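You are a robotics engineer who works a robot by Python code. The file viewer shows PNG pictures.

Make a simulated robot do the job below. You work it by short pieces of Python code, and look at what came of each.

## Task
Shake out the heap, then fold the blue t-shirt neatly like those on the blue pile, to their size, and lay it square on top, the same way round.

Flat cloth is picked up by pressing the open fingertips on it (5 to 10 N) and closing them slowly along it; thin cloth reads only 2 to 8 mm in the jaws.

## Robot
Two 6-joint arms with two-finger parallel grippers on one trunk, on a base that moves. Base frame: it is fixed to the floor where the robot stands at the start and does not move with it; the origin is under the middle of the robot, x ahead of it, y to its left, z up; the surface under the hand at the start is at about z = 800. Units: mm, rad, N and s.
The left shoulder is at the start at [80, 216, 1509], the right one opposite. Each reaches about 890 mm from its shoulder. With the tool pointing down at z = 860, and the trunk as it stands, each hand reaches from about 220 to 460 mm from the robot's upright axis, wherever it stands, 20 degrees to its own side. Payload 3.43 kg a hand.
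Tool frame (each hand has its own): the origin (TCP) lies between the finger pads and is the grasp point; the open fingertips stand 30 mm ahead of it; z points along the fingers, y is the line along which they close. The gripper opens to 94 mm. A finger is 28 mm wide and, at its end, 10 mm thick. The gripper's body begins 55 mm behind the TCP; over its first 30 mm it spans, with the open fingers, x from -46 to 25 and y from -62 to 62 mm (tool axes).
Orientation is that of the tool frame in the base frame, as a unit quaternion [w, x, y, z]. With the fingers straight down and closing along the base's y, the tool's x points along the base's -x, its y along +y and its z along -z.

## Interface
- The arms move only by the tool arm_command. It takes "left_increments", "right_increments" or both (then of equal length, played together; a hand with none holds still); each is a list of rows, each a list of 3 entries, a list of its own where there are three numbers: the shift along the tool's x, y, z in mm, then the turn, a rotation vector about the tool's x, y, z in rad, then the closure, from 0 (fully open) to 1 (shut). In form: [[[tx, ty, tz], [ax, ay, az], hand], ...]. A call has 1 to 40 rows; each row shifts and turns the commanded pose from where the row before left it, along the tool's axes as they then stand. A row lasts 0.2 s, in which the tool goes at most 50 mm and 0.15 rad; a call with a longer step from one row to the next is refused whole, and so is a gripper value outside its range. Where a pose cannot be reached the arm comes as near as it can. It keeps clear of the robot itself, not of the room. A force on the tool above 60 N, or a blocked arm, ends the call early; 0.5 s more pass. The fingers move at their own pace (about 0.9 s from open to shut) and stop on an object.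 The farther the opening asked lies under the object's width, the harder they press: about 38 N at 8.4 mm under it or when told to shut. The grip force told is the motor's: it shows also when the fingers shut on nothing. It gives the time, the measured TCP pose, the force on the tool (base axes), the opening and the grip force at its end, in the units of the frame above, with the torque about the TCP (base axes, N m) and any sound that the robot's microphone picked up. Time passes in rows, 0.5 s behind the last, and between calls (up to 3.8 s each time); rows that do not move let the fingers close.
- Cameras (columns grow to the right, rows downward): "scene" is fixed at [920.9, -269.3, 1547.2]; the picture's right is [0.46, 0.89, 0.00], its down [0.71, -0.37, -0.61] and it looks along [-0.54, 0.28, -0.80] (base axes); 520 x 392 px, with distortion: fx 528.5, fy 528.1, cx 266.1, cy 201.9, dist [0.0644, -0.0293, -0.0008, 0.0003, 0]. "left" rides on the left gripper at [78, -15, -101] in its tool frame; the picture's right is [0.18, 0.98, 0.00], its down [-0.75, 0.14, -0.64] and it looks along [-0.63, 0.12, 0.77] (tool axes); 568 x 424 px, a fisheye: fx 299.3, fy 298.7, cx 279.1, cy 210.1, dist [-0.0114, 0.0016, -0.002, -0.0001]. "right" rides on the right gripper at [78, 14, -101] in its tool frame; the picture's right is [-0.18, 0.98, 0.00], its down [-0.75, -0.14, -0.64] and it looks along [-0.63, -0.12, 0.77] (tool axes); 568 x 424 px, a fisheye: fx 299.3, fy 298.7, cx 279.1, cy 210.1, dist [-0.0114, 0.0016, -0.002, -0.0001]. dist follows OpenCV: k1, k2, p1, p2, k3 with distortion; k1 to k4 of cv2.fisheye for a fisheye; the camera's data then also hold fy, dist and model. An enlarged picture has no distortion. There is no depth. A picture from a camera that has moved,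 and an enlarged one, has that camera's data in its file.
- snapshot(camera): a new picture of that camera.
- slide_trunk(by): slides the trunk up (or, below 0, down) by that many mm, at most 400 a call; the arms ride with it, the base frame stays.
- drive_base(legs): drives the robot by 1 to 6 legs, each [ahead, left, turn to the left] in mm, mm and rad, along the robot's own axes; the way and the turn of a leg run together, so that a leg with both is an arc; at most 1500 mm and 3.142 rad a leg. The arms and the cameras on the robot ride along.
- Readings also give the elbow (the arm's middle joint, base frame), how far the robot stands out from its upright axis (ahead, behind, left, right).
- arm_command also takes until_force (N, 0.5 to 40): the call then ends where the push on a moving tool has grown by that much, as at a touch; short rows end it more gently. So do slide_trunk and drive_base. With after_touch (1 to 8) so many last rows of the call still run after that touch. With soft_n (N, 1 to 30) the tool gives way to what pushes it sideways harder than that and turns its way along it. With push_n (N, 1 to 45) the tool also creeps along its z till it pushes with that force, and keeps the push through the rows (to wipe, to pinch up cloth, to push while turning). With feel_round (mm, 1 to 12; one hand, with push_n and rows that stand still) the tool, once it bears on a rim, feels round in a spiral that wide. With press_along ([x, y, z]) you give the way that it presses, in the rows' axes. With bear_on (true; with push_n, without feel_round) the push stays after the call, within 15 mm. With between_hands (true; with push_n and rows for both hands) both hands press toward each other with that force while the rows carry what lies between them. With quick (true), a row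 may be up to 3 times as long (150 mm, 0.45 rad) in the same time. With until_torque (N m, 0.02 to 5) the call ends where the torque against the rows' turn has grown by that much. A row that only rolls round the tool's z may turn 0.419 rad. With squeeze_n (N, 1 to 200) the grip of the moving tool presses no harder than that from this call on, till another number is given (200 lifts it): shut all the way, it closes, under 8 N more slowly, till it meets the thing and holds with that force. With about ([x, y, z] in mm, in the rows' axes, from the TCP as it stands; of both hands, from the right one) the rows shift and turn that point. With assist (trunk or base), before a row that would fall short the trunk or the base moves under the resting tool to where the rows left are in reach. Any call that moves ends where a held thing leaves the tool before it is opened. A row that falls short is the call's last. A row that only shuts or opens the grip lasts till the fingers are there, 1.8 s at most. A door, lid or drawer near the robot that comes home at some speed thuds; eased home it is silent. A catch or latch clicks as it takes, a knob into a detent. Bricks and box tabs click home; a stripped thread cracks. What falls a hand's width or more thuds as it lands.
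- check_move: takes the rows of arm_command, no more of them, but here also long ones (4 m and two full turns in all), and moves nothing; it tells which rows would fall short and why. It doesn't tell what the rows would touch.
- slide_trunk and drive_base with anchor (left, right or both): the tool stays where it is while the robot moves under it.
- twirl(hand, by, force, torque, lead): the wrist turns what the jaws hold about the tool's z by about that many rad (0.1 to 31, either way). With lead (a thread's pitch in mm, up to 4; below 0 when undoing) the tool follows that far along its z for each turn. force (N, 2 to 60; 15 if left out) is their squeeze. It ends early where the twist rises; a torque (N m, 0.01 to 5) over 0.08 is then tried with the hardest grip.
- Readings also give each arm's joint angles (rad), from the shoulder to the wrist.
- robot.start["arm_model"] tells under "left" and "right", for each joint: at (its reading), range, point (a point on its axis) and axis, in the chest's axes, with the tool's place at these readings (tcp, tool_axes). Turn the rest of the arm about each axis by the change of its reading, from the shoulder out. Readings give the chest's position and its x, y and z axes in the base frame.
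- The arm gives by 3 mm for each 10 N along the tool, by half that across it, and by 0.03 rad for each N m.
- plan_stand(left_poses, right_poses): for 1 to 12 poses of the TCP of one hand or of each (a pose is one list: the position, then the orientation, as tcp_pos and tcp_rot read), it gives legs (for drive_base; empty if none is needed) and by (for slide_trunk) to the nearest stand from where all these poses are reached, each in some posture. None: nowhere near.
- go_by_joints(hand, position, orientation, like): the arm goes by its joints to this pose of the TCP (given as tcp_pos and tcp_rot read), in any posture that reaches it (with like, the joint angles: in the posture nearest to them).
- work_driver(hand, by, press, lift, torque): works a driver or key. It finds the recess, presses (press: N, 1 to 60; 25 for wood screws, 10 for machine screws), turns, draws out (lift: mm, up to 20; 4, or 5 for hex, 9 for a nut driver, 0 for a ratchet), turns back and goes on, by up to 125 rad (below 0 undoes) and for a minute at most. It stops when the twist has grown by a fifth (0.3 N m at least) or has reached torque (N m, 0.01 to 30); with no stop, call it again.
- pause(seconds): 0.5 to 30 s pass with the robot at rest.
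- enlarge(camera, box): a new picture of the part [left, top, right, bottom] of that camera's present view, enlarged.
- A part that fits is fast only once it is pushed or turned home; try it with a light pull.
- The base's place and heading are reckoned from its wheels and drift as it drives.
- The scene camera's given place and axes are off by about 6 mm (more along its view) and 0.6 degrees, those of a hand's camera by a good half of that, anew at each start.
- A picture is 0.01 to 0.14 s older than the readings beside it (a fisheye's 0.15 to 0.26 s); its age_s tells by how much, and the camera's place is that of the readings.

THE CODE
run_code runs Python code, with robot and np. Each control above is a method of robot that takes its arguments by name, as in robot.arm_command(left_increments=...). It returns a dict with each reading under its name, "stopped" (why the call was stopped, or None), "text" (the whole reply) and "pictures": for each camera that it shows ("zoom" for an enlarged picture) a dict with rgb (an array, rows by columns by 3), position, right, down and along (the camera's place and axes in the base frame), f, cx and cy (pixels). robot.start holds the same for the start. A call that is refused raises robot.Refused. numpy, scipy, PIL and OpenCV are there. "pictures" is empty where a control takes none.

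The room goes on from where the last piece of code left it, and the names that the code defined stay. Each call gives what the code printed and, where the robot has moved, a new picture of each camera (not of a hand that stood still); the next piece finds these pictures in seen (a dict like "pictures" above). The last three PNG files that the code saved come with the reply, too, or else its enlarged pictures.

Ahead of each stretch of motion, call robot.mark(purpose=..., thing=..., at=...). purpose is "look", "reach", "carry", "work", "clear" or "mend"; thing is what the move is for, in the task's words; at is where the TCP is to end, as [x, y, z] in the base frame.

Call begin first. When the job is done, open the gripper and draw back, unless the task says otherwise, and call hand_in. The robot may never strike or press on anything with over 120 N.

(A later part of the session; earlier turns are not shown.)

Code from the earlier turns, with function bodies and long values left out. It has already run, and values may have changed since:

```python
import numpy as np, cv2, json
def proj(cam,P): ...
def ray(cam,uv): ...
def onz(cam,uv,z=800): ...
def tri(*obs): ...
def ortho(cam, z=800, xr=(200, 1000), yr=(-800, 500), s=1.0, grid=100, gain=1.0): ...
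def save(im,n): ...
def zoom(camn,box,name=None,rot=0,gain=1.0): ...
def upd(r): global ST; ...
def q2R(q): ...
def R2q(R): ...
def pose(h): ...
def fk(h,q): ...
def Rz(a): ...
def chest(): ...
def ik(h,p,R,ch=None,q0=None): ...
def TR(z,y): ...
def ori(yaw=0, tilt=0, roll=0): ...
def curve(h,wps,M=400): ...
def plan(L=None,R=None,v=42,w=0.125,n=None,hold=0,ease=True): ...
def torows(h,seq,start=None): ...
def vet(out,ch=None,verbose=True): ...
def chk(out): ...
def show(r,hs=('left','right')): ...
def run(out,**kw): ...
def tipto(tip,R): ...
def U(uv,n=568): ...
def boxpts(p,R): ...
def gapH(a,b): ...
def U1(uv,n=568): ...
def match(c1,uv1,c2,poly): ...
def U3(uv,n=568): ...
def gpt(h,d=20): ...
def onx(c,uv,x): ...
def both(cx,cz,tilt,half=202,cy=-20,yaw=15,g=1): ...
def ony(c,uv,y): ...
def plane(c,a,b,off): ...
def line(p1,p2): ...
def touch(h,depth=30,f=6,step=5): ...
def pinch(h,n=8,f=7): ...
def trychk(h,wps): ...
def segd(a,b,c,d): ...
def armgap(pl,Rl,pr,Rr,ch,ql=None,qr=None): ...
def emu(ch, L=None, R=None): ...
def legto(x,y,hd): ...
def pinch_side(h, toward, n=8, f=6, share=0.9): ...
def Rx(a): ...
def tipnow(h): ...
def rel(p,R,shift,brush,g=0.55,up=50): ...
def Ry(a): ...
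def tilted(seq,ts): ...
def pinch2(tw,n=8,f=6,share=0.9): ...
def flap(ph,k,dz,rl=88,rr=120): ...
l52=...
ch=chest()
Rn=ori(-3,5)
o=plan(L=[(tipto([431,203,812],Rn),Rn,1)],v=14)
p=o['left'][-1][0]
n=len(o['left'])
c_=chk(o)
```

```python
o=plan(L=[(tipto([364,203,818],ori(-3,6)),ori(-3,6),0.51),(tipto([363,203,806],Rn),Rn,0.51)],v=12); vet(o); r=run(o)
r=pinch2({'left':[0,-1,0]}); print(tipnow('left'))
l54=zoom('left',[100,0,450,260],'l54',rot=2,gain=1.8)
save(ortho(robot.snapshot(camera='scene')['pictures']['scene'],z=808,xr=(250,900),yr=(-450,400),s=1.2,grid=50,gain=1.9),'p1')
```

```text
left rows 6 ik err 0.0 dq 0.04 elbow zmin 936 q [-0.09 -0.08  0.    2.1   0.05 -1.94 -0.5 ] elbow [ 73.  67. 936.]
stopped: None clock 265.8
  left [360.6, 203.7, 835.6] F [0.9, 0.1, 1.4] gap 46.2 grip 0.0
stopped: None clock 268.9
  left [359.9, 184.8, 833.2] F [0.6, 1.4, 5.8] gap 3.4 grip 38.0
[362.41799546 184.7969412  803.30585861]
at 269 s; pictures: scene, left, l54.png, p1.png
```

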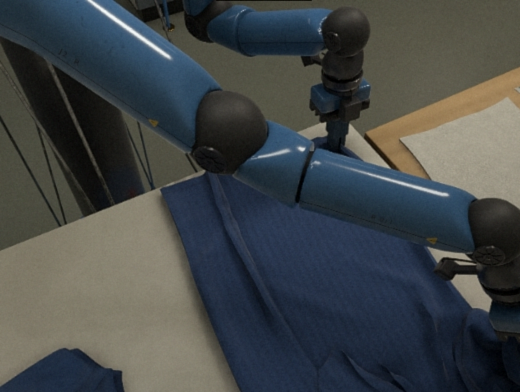

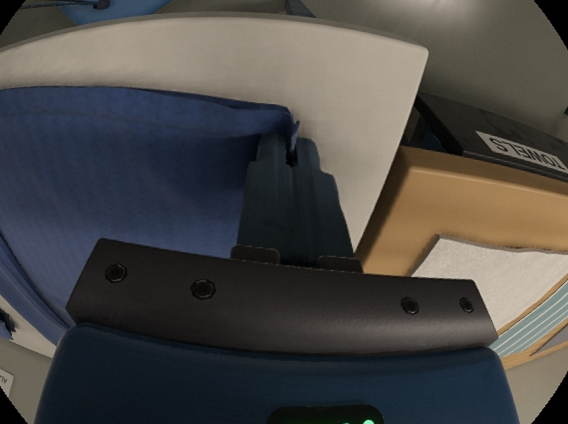

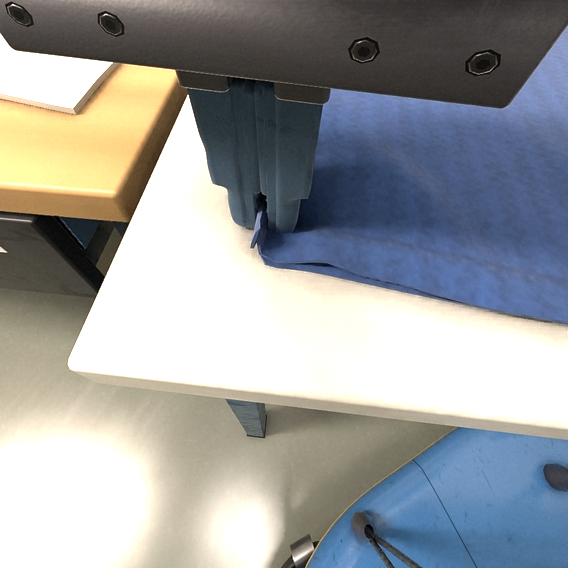

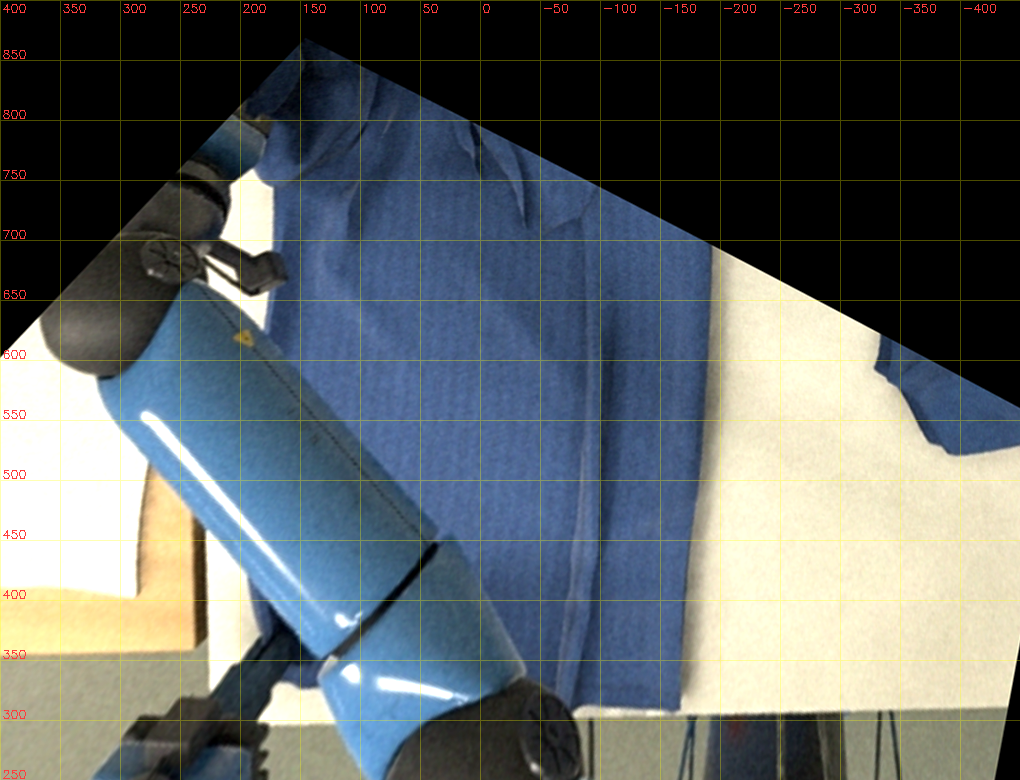

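```python
def flap(s):
    a=np.pi*s; RL_=Rx(12*s)@ori(-3,5+17*np.sin(a)); b=np.radians(18+162*s); RR_=ori(38-80*s,34-9*s); rr=138-24*s
    return (tipto([363-3*s,108+78*np.cos(a),803+72*np.sin(a)+14*s],RL_),RL_,1),(tipto([845-5*s,78+rr*np.cos(b),808+0.93*rr*np.sin(b)+21*s**2],RR_),RR_,1)
W=[flap(s) for s in np.linspace(0,1,9)[1:]]
o=plan(L=[w[0] for w in W],R=[w[1] for w in W],v=26); vet(o); c_=chk(o)
if 'every row' in c_['text']:
    robot.mark(purpose='work',thing='blue t-shirt (fold the left side in)',at=W[-1][1][0].tolist())
    r=run(o)
    save(ortho(robot.snapshot(camera='scene')['pictures']['scene'],z=808,xr=(250,900),yr=(-450,400),s=1.2,grid=50,gain=1.9),'p1')
    save(ortho(robot.snapshot(camera='right')['pictures']['right'],z=814,xr=(680,1060),yr=(-260,140),s=2,grid=50,gain=2.0),'p2')
    l55=zoom('left',[0,0,568,260],'l55',rot=2,gain=1.8)
```

```text
left rows 17 ik err 0.0 dq 0.10 elbow zmin 936 q [-0.85 -0.14  0.    2.18 -0.24 -2.    0.12] elbow [ 52.  68. 936.]
right rows 17 ik err 0.0 dq 0.12 elbow zmin 1028 q [-0.06  0.68  0.    1.01 -0.42 -1.58  1.32] elbow [ 505. -154. 1041.]
check: every row is in reach
stopped: None clock 272.8
  left [356.6, 24.1, 843.9] F [-0.4, 0.3, 1.0] gap 3.1 grip 37.9
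  right [831.3, -27.2, 856.0] F [0.1, 1.3, 2.5] gap 3.7 grip 33.3
at 273 s; pictures: scene, right, left, p1.png, p2.png, l55.png
```

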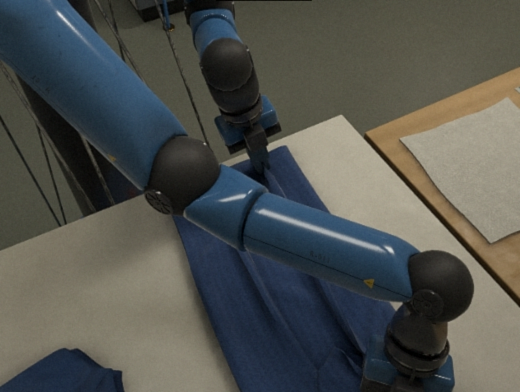

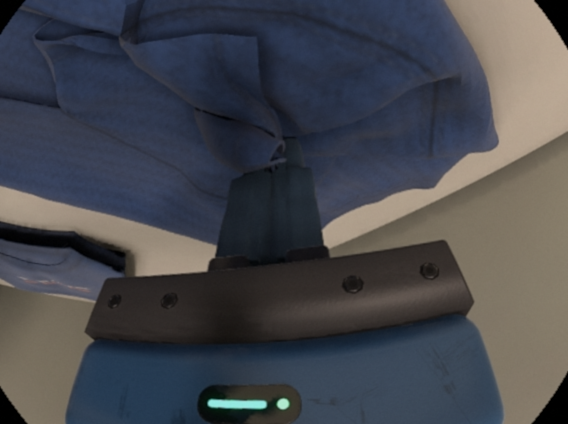

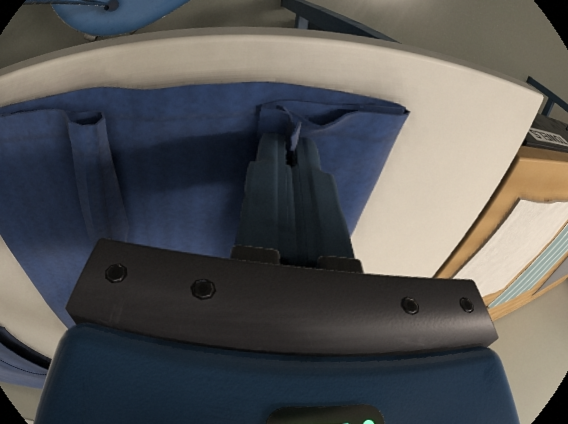

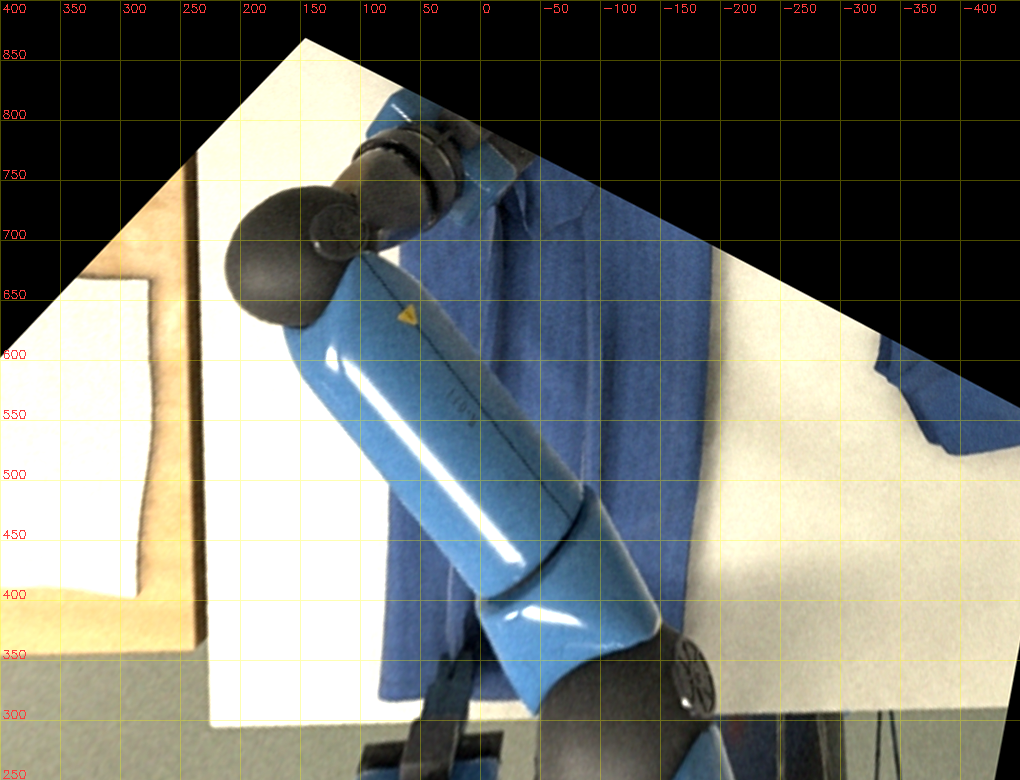

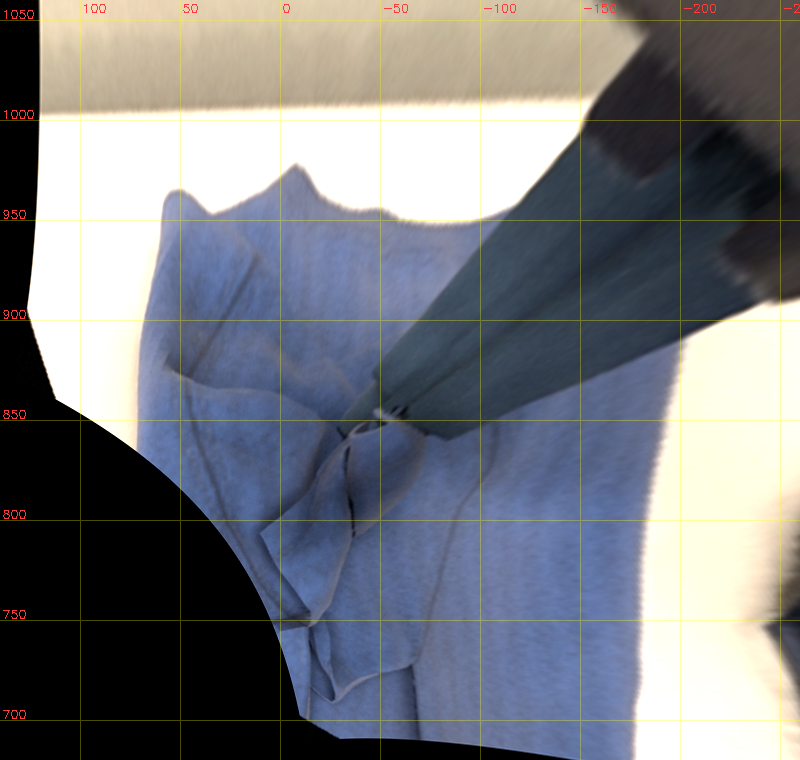

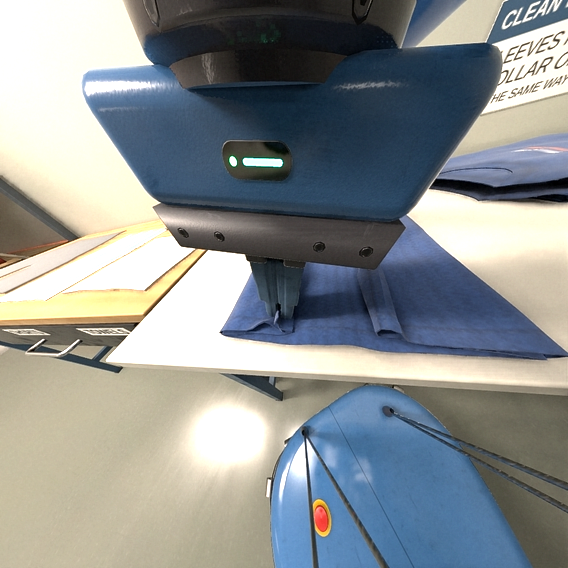

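```python
tl,tr=tipnow('left'),tipnow('right'); Rl_=pose('left')[1]; Rr=pose('right')[1]
Ru=Rx(8)@ori(-3,17)
o=plan(L=[(tipto(tl+[0,28,32],Ru),Ru,1),(tipto(tl+[0,66,40],Ru),Ru,1),(tipto(tl+[0,44,22],Ru),Ru,1),(tipto(tl+[0,24,-2],Rl_),Rl_,1)],
       R=[(tipto(tr+[0,18,24],Rr),Rr,1),(tipto(tr+[0,46,36],Rr),Rr,1),(tipto(tr+[0,28,18],Rr),Rr,1),(tipto(tr+[0,11,-3],Rr),Rr,1)],v=22); vet(o); c_=chk(o)
if 'every row' in c_['text']:
    r=run(o)
    save(ortho(robot.snapshot(camera='scene')['pictures']['scene'],z=808,xr=(250,900),yr=(-450,400),s=1.2,grid=50,gain=1.9),'p1')
    save(ortho(robot.snapshot(camera='right')['pictures']['right'],z=814,xr=(680,1060),yr=(-260,140),s=2,grid=50,gain=2.0),'p2')
```

```text
left rows 10 ik err 0.0 dq 0.10 elbow zmin 936 q [-0.77 -0.17  0.    2.19 -0.23 -1.97  0.04] elbow [ 43.  69. 937.]
right rows 10 ik err 0.0 dq 0.06 elbow zmin 1043 q [-0.07  0.71  0.    0.95 -0.43 -1.56  1.35] elbow [ 509. -146. 1049.]
check: every row is in reach
stopped: None clock 275.8
  left [356.6, 48.1, 842.3] F [0.1, 0.9, 0.7] gap 3.1 grip 38.4
  right [831.4, -16.4, 853.7] F [0.7, 2.6, 1.7] gap 3.7 grip 34.0
at 276 s; pictures: scene, right, left, p1.png, p2.png
```

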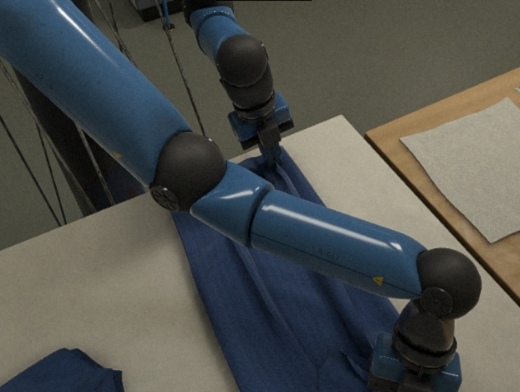

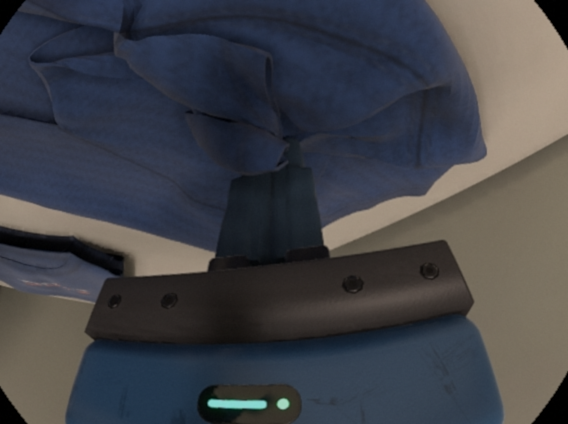

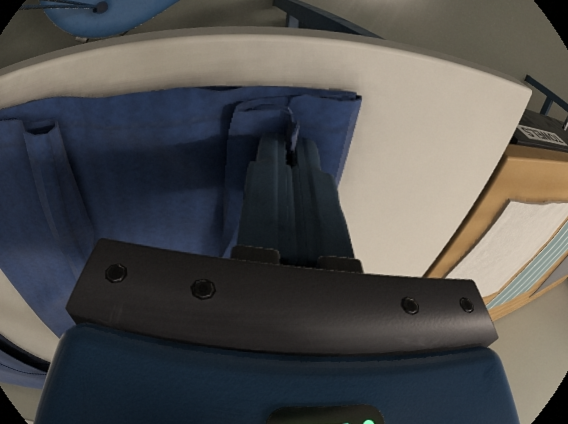

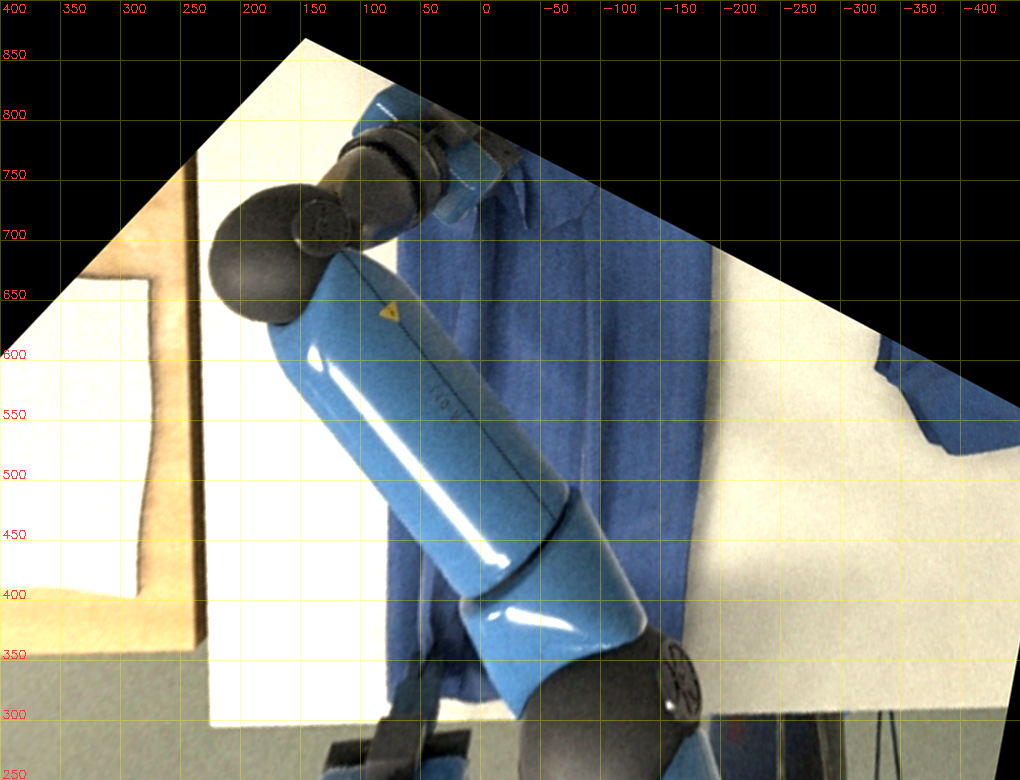

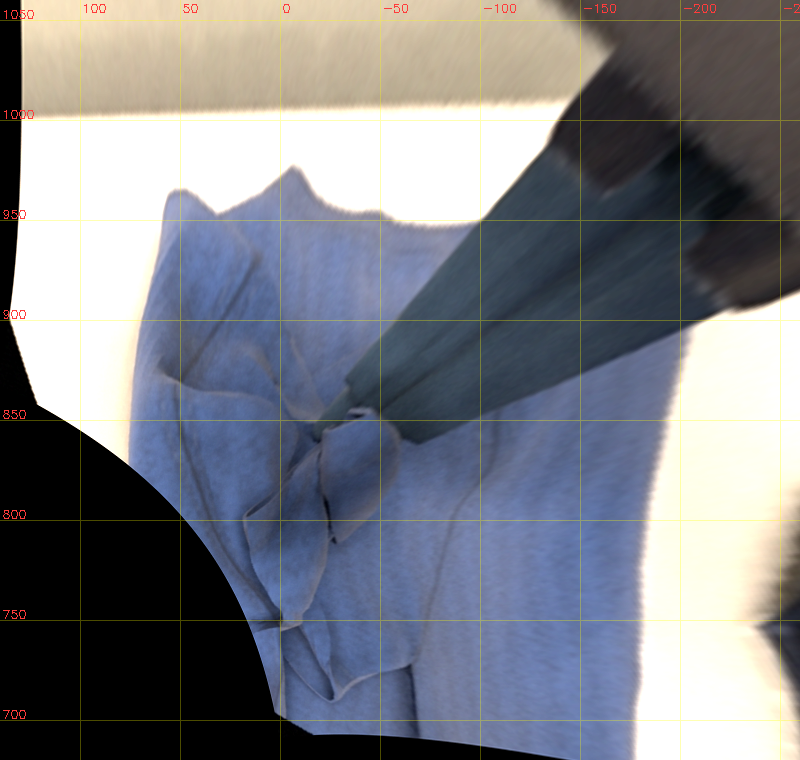

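```python
tl,tr=tipnow('left'),tipnow('right'); Rl_=pose('left')[1]; Rr=pose('right')[1]
o=plan(L=[(tipto(tl+[0,-10,5],Ru),Ru,1),(tipto(tl+[0,-28,0],Rx(12)@ori(-3,7)),Rx(12)@ori(-3,7),1)],R=[(tipto(tr+[0,-3,0],Rr),Rr,1),(tipto(tr+[0,-7,-1],Rr),Rr,1)],v=14)
a=o['left'][-1]; b=o['right'][-1]
o['left']+=tilted(rel(a[0],a[1],[0,0,0],[0,-22,0],0.62,45)[3:],[0,0,1,3,8,13,15]); o['right']+=rel(b[0],b[1],[0,0,0],[-10,-14,0],0.55,55)[3:]
for h in o: o[h].insert(len(o[h])-6,o[h][-7])
vet(o); c_=chk(o)
if 'every row' in c_['text']:
    robot.mark(purpose='clear',thing='blue t-shirt (sides folded in)',at=o['right'][-1][0].tolist())
    r=run(o)
    save(ortho(robot.snapshot(camera='scene')['pictures']['scene'],z=808,xr=(250,900),yr=(-450,400),s=1.2,grid=50,gain=1.9),'p1')
    r56=zoom('right',[0,0,568,260],'r56',rot=2,gain=2.0)
    l56=zoom('left',[0,0,568,260],'l56',rot=2,gain=1.8)
```

```text
left rows 14 ik err 0.0 dq 0.13 elbow zmin 937 q [-1.04 -0.27  0.    2.38 -0.37 -1.84  0.29] elbow [ 13.  91. 941.]
right rows 14 ik err 0.0 dq 0.07 elbow zmin 1032 q [-0.05  0.65  0.    1.22 -0.43 -1.75  1.24] elbow [ 500. -159. 1034.]
check: every row is in reach
stopped: None clock 284.1
  left [348.4, -1.9, 885.3] F [0.7, -0.4, -0.5] gap 35.3 grip 0.2
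  right [821.2, -37.5, 907.4] F [-0.8, 1.2, -1.7] gap 42.8 grip 0.0
at 284 s; pictures: scene, right, left, p1.png, r56.png, l56.png
```

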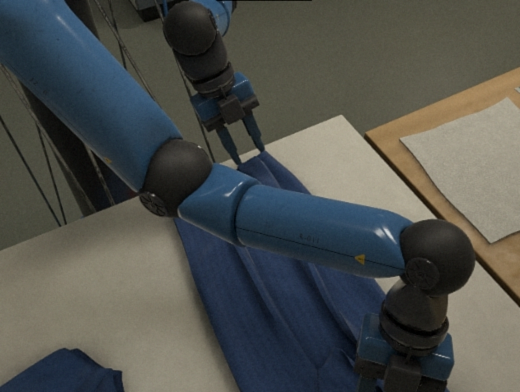

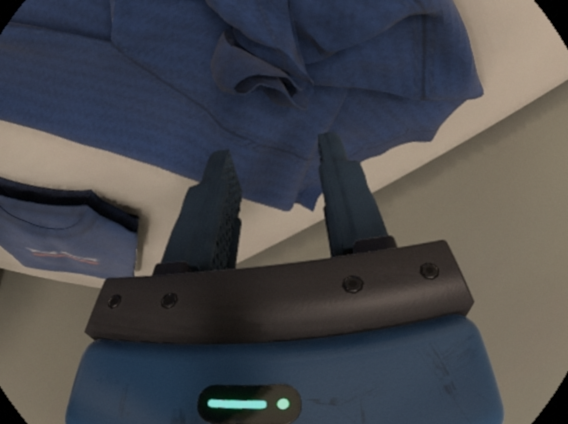

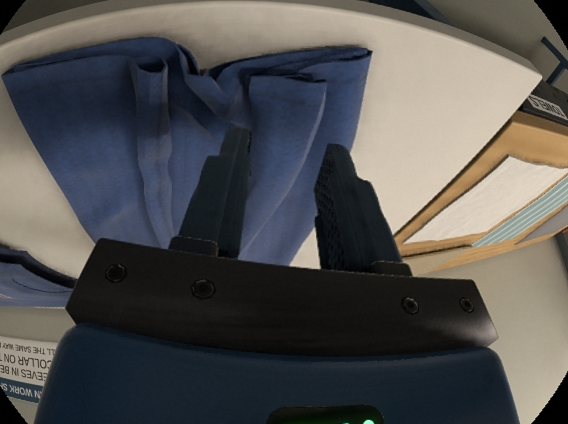

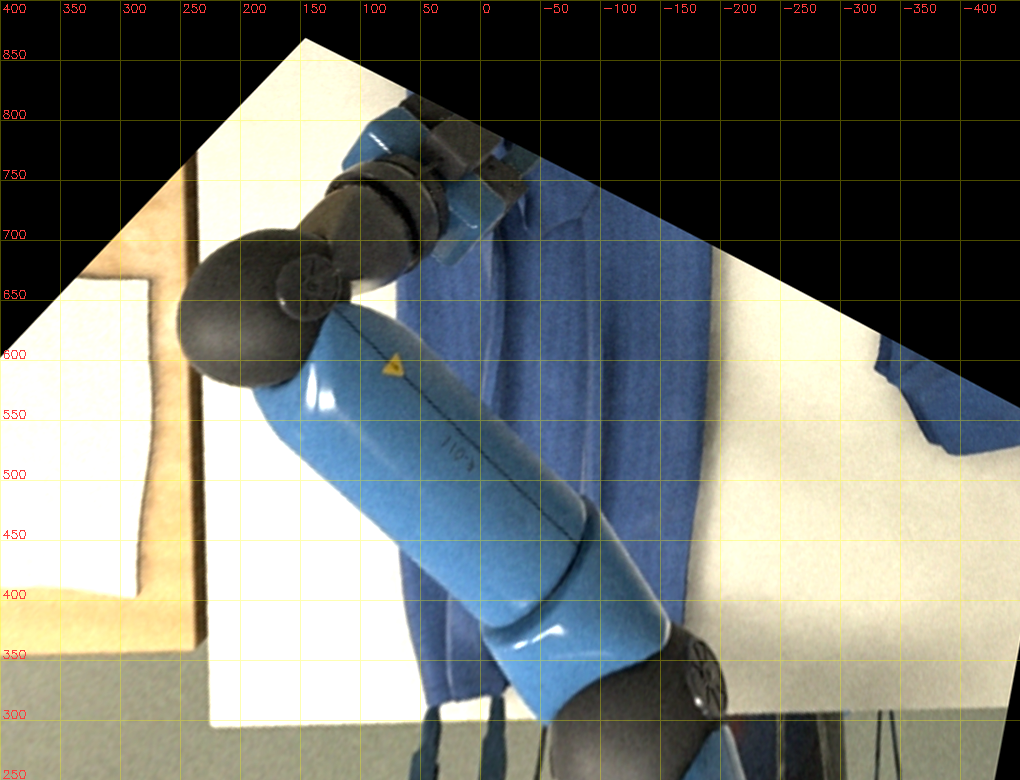

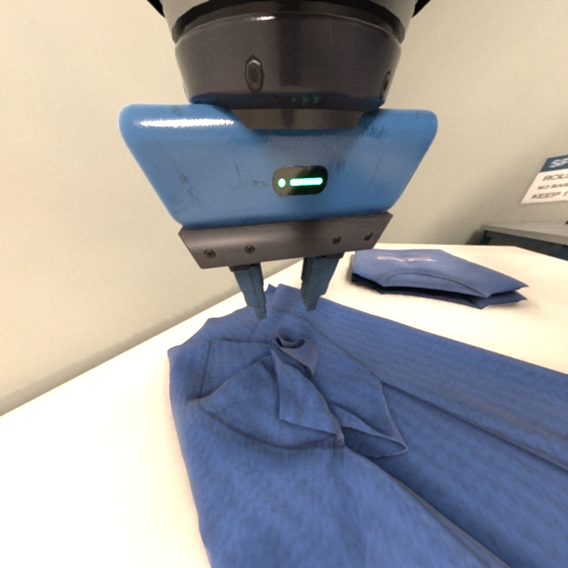

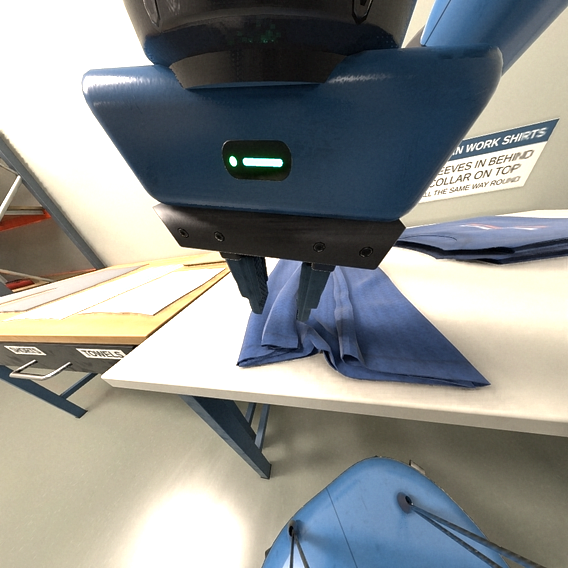

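```python
cl=robot.snapshot(camera='left')['pictures']['left']
save(ortho(cl,z=808,xr=(280,560),yr=(-200,150),s=2.5,grid=50,gain=2.2),'p2')
l57=zoom('left',[120,10,400,170],'l57',rot=2,gain=2.2)
```

```text
at 284 s; pictures: p2.png, l57.png
```

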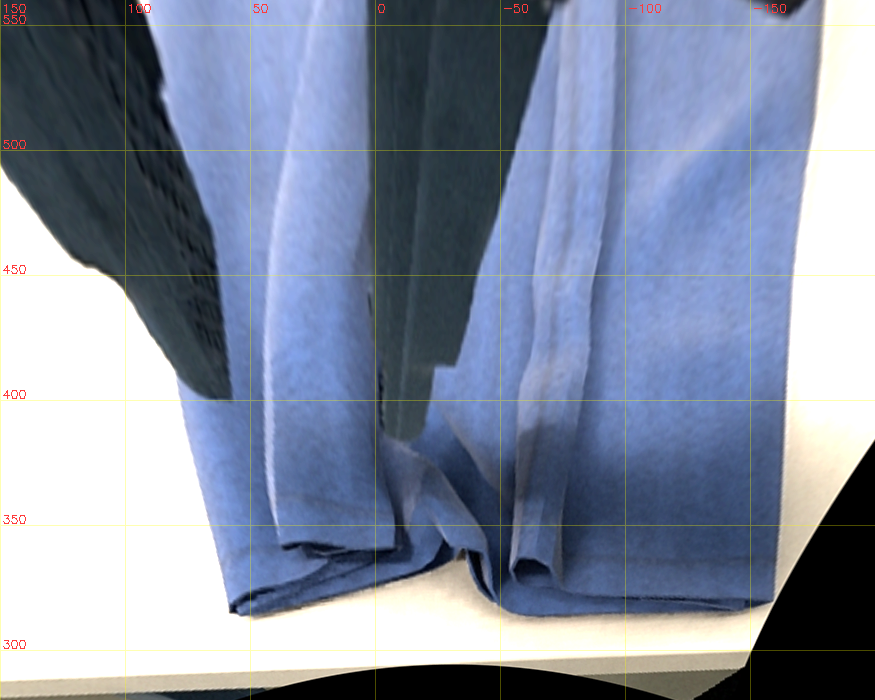

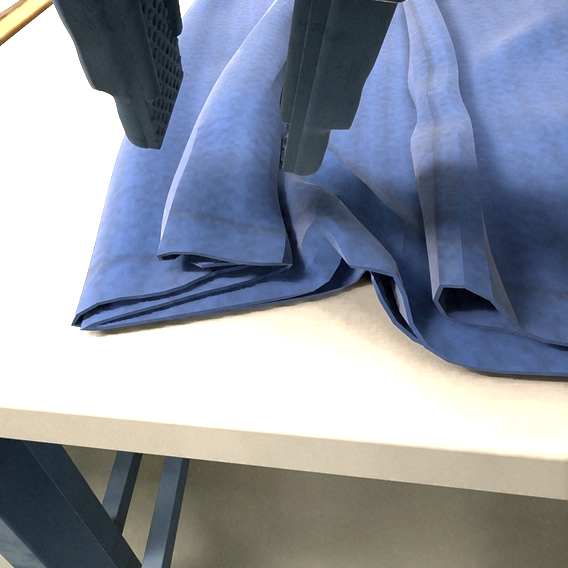

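```python
Rn=ori(-3,6)
o=plan(L=[(tipto([356,45,845],ori(-3,15)),ori(-3,15),0.9),(tipto([354,55,815],Rn),Rn,1.0)],v=20); vet(o); c_=chk(o)
if 'every row' in c_['text']:
    robot.mark(purpose='mend',thing='blue t-shirt (smooth the hem)',at=[354,95,836])
    r=run(o); r=touch('left',16,f=5,step=4); print(tipnow('left'))
    p,R=pose('left')
    r=run({'left':[(p+[0,y,0],R,1) for y in (2,8,16,24,32,38,41)]},push_n=3); print(tipnow('left'))
    save(ortho(robot.snapshot(camera='left')['pictures']['left'],z=808,xr=(280,560),yr=(-200,150),s=2.5,grid=50,gain=2.2),'p2')
    l58=zoom('left',[0,0,568,260],'l58',rot=2,gain=1.8)
```

```text
left rows 7 ik err 0.0 dq 0.15 elbow zmin 938 q [-0.59 -0.2   0.    2.25  0.   -1.94 -0.02] elbow [ 30.  65. 938.]
check: every row is in reach
stopped: None clock 286.1
  left [350.9, 54.9, 843.9] F [-0.4, 0.5, 0.0] gap 0.0 grip 29.9
stopped: stopped in row 4 (left hand): the force on the tool changed by as much as was asked; the commanded pose now lies on the row's line, as far along as the tool got clock 287.4
  left [351.6, 54.9, 836.5] F [1.0, -0.5, 3.1] gap 0.0 grip 29.7
[354.70856942  54.5729591  806.66328033]
stopped: None clock 289.1
  left [351.2, 96.1, 835.7] F [0.2, -1.7, 2.7] gap 0.0 grip 29.8
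[354.30733174  95.71615349 805.86382814]
at 289 s; pictures: scene, left, p2.png, l58.png
```

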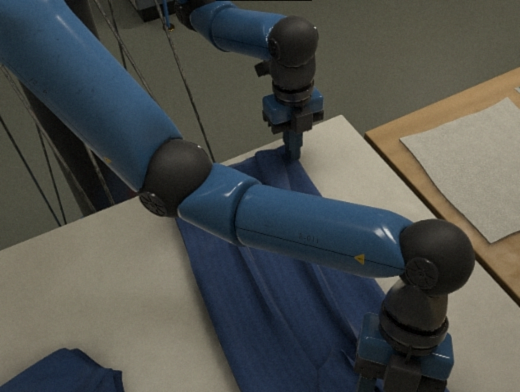

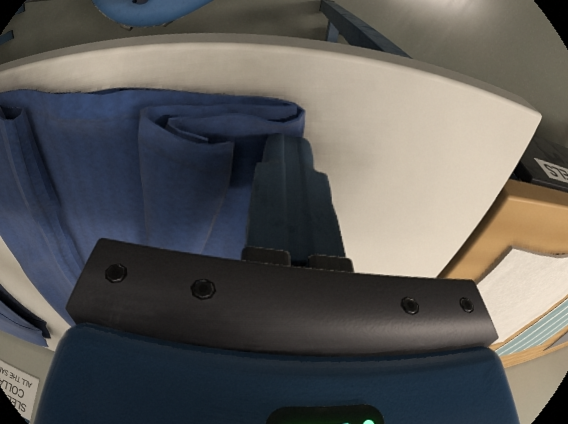

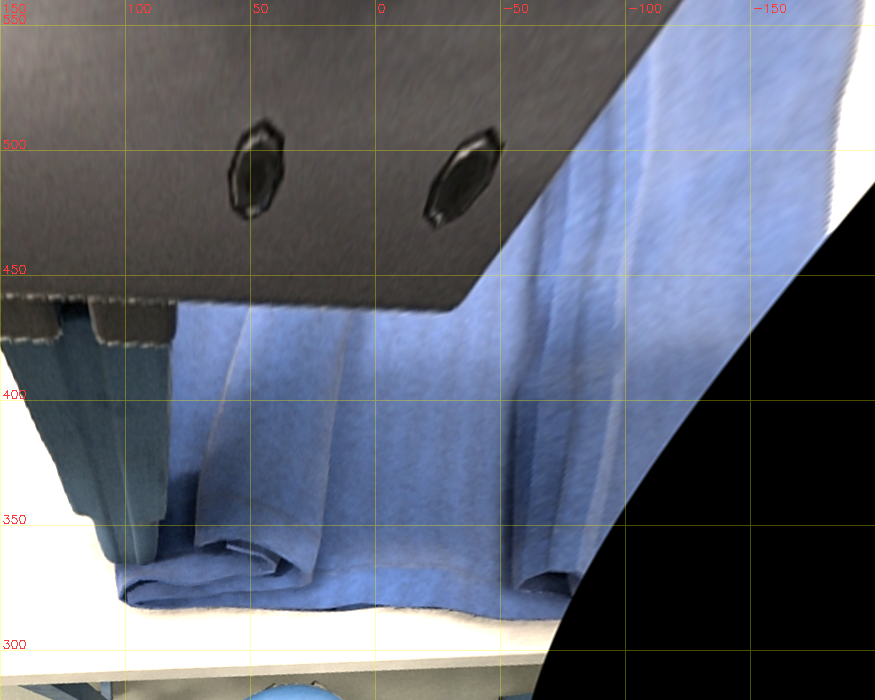

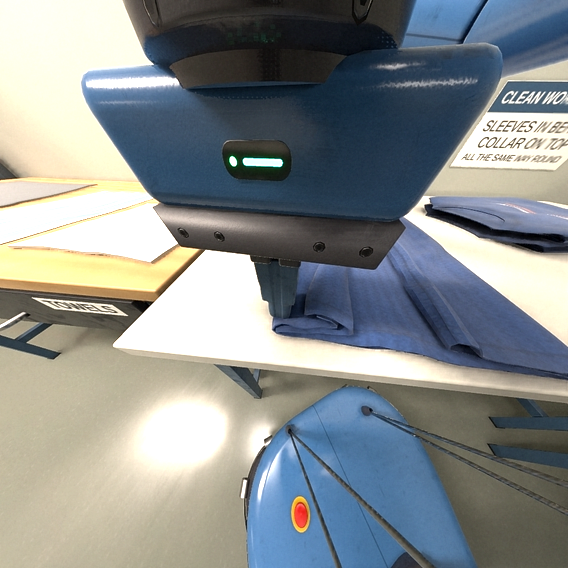

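```python
Rm=ori(-3,8)
o=plan(L=[(tipto([360,92,835],ori(-3,14)),ori(-3,14),1),(tipto([420,10,850],ori(-3,18)),ori(-3,18),1),(tipto([448,-28,830],ori(-3,12)),ori(-3,12),1),(tipto([448,-30,812],Rm),Rm,1)],v=28); vet(o); c_=chk(o)
print(emu(chest(),L=[(tipto([448,-30,812],Rm),Rm),(tipto([448,-30,803],Rm),Rm),(tipto([388,-26,803],Rm),Rm),(tipto([390,-26,845],ori(-3,17)),ori(-3,17))]))
```

```text
left rows 11 ik err 0.0 dq 0.09 elbow zmin 936 q [-0.82  0.06  0.    1.96 -0.03 -1.88  0.19] elbow [123.  49. 940.]
check: every row is in reach
every row is in reach
at 289 s; pictures: scene
```

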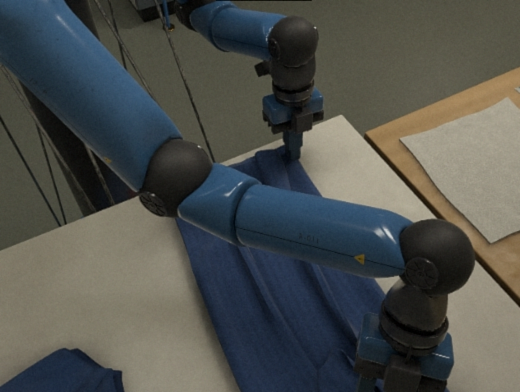

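```python
o=plan(L=[(tipto([360,92,835],ori(-3,14)),ori(-3,14),1),(tipto([420,10,850],ori(-3,18)),ori(-3,18),1),(tipto([448,-28,830],ori(-3,12)),ori(-3,12),1),(tipto([448,-30,812],Rm),Rm,1)],
       R=[([800,-130,985],ori(20,26,-40),0.4)],v=30); vet(o); c_=chk(o)
if 'every row' in c_['text']:
    robot.mark(purpose='work',thing='blue t-shirt (draw the strip to the table edge)',at=[385,-26,833])
    r=run(o); r=touch('left',16,f=5,step=4); print(tipnow('left'))
    p,R=pose('left')
    r=run({'left':[(p+[-x,x*0.06,0],R,1) for x in (2,9,19,30,41,51,58,61)]},push_n=3); print(tipnow('left'))
    save(ortho(robot.snapshot(camera='scene')['pictures']['scene'],z=808,xr=(200,900),yr=(-450,400),s=1.1,grid=50,gain=1.9),'p1')
    save(ortho(robot.snapshot(camera='right')['pictures']['right'],z=812,xr=(650,1030),yr=(-260,140),s=2,grid=50,gain=2.0),'p2')
```

```text
left rows 18 ik err 0.0 dq 0.06 elbow zmin 936 q [-0.82  0.06  0.    1.96 -0.03 -1.88  0.19] elbow [123.  49. 940.]
right rows 18 ik err 0.0 dq 0.13 elbow zmin 983 q [ 0.24  0.42  0.    1.88  0.01 -1.85 -0.72] elbow [ 468. -244.  984.]
check: every row is in reach
stopped: None clock 293.1
  left [444.4, -29.6, 840.9] F [-0.2, -0.4, 0.0] gap 0.0 grip 29.2
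  right [800.1, -130.0, 984.8] F [-0.4, 2.2, -1.0] gap 55.8 grip 0.1
stopped: stopped in row 4 (left hand): the force on the tool changed by as much as was asked; the commanded pose now lies on the row's line, as far along as the tool got clock 294.4
  left [444.0, -29.3, 834.2] F [0.1, 0.9, 2.6] gap 0.0 grip 29.9
[448.1302812  -29.39942502 804.48584694]
stopped: None clock 296.3
  left [384.2, -26.2, 833.9] F [3.3, 0.2, 3.9] gap 0.0 grip 29.6
[388.50803516 -26.30370396 804.21111187]
at 297 s; pictures: scene, right, left, p1.png, p2.png
```

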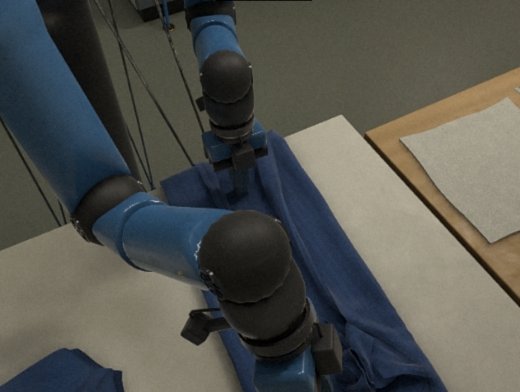

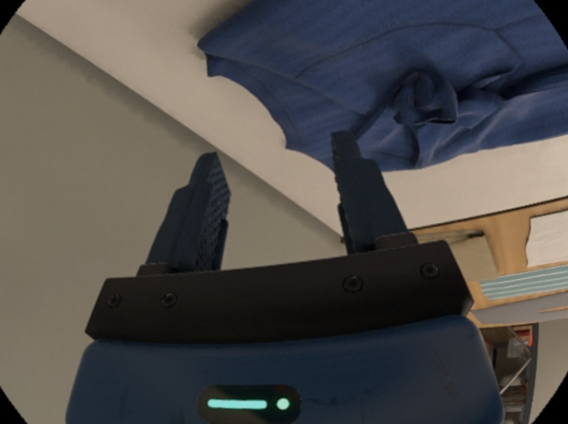

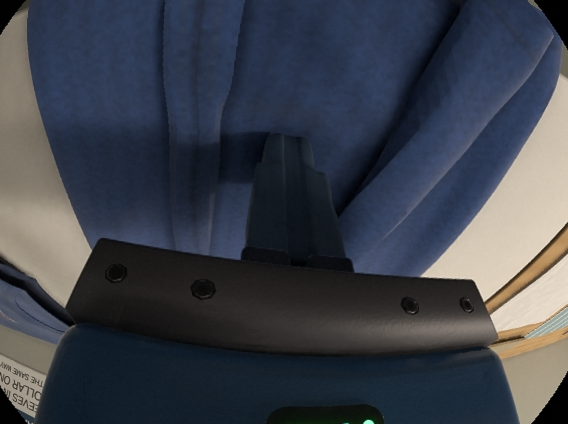

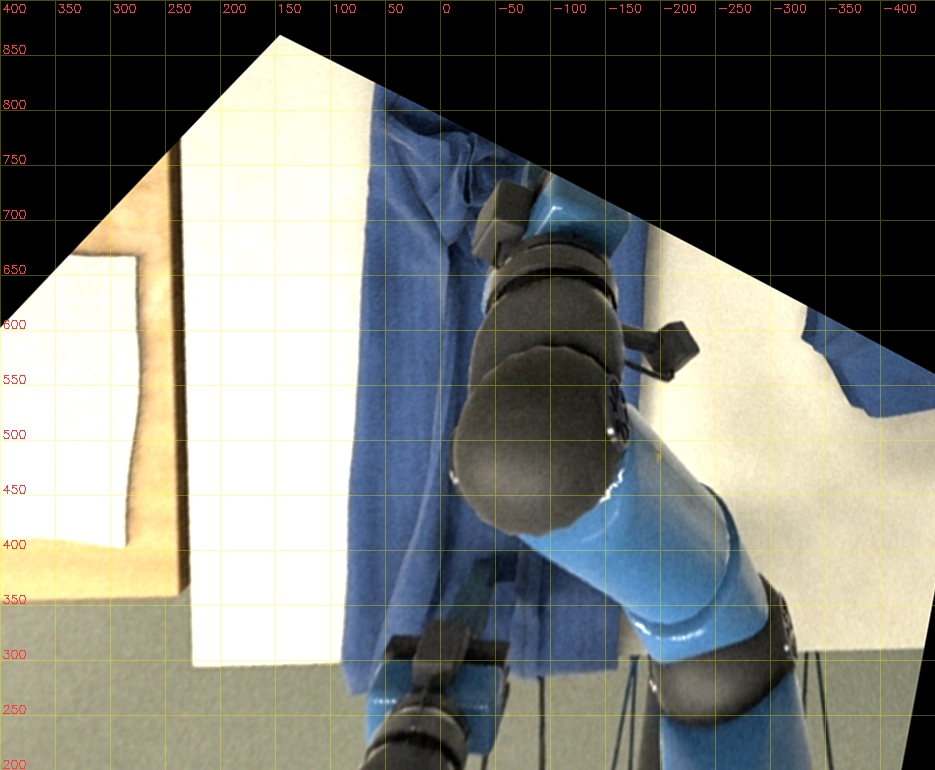

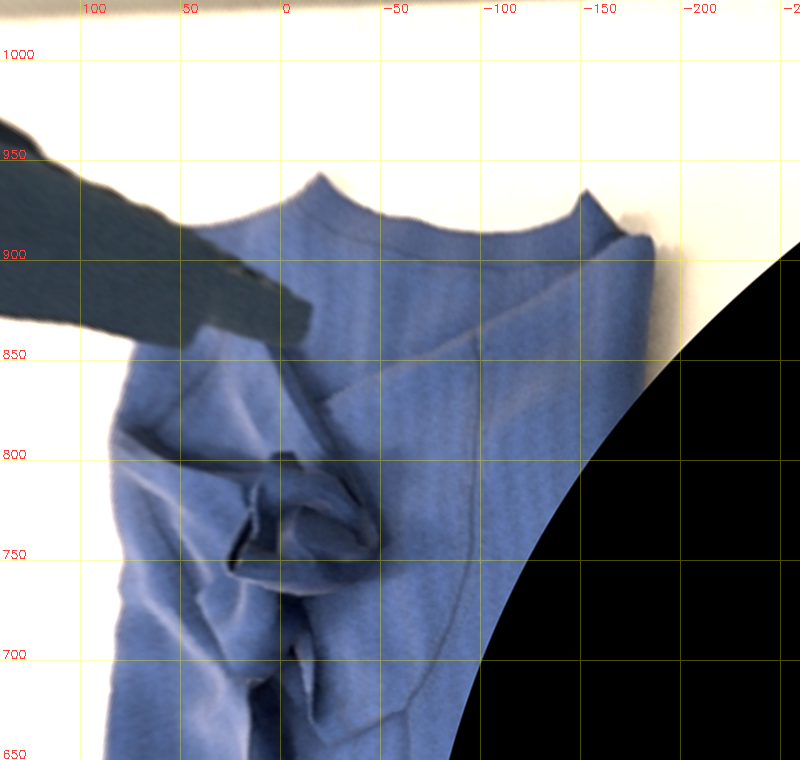

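```python
r59=zoom('right',[350,20,520,170],'r59',rot=2,gain=2.4)
r60=zoom('right',[180,0,400,190],'r60',rot=2,gain=2.2)
s8=zoom('scene',[310,290,440,392],'s8',gain=2.8)
```

```text
at 297 s; pictures: r59.png, r60.png, s8.png
```

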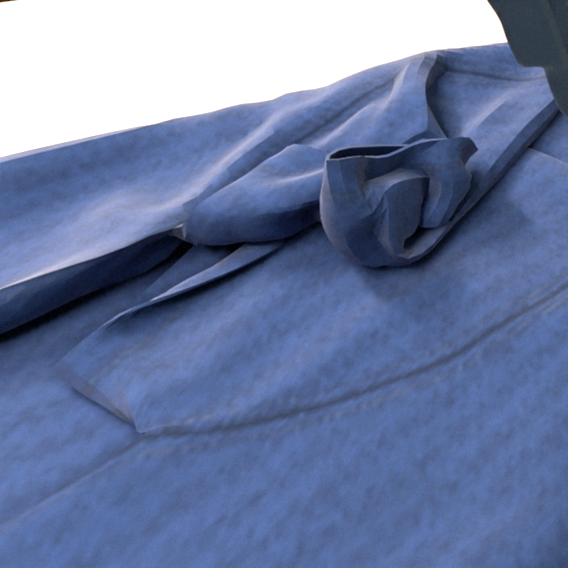

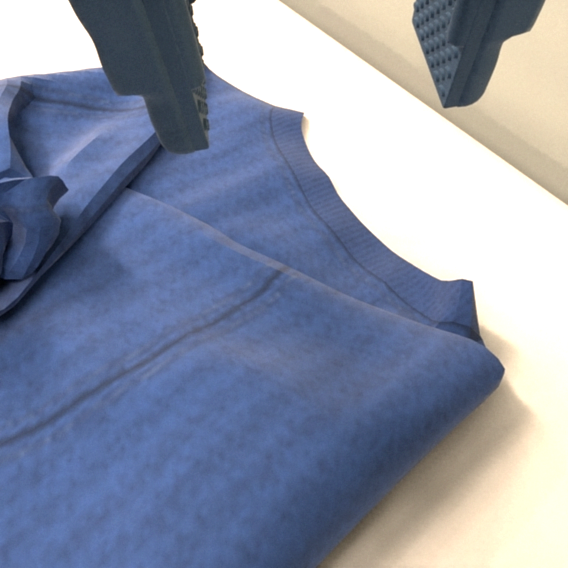

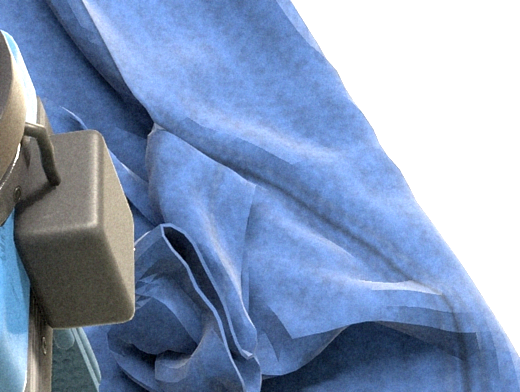

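```python
import copy
def shifted(c,off):
    d=dict(c); d['position']=c['position']+np.array(off,float); return d
print(tri((r59,U((183,232))),(shifted(s8,[-4,19,0]),(152,126))))
print(tri((r59,U((328,157))),(shifted(s8,[-4,19,0]),(163,225))))
print(tri((r59,U((470,140))),(shifted(s8,[-4,19,0]),(258,358))))
for uv in [(380,265),(470,170),(400,175)]: print(uv,[np.round(onz(r59,U(uv),z)[:2]).tolist() for z in (815,830,845)])
```

```text
(array([6.86627139e+02, 5.96162727e-01, 8.29060382e+02]), [5.678146180635102, 5.678146180634897])
(array([732.10247346, -31.54919509, 874.06204396]), [4.306453692096509, 4.306453692096389])
(array([783.07258112, -26.12605885, 853.90846718]), [8.649766202060182, 8.649766202060327])
(380, 265) [[746.0, -47.0], [744.0, -57.0], [742.0, -67.0]]
(470, 170) [[795.0, -19.0], [789.0, -31.0], [784.0, -43.0]]
(400, 175) [[766.0, -5.0], [763.0, -18.0], [759.0, -31.0]]
at 297 s; pictures: none, as the robot has not moved
```

```python
Rw_=ori(25,18,-40)
o=plan(R=[(tipto([795,20,895],Rw_),Rw_,0.8),(tipto([790,42,840],Rw_),Rw_,0.8),(tipto([778,8,829],Rw_),Rw_,0.8),(tipto([755,-55,826],Rw_),Rw_,0.8),(tipto([738,-105,826],Rw_),Rw_,0.8),(tipto([745,-135,885],Rw_),Rw_,0.7)],
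       L=[(tipto([392,-22,840],ori(0,17)),ori(0,17),1),(tipto([420,60,880],ori(8,24,15)),ori(8,24,15),0.8),(tipto([470,190,900],ori(18,26,45)),ori(18,26,45),0.6),(tipto([505,270,905],ori(26,26,68)),ori(26,26,68),0.5),(tipto([525,320,910],ori(31,26,84)),ori(31,26,84),0.45),(tipto([530,335,910],ori(32,26,90)),ori(32,26,90),0.45)],v=34); vet(o); c_=chk(o)
print([armgap(a[0],a[1],b[0],b[1],chest())[2] for a,b in list(zip(o['left'],o['right']))[::3]])
if 'every row' in c_['text']:
    robot.mark(purpose='work',thing='blue t-shirt (smooth the left sleeve)',at=o['right'][-1][0].tolist())
    r=run(o)
    r61=zoom('right',[0,0,568,260],'r61',rot=2,gain=2.0)
    s9=zoom('scene',[250,250,450,392],'s9',gain=2.6)
```

```text
left rows 23 ik err 0.0 dq 0.15 elbow zmin 936 q [-0.04  0.33  0.    1.85 -0.02 -1.73 -1.54] elbow [199. 140. 969.]
right rows 23 ik err 0.0 dq 0.08 elbow zmin 951 q [ 0.22  0.25  0.    1.93  0.03 -1.86 -0.78] elbow [ 414. -260.  958.]
check: every row is in reach
[240, 216, 206, 244, 294, 358, 431, 431]
stopped: None clock 301.9
  left [520.1, 328.2, 933.8] F [-0.9, -0.4, 0.3] gap 50.8 grip 0.1
  right [737.0, -138.5, 914.4] F [-1.1, 2.2, -0.8] gap 27.9 grip 0.1
at 302 s; pictures: scene, right, left, r61.png, s9.png
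```

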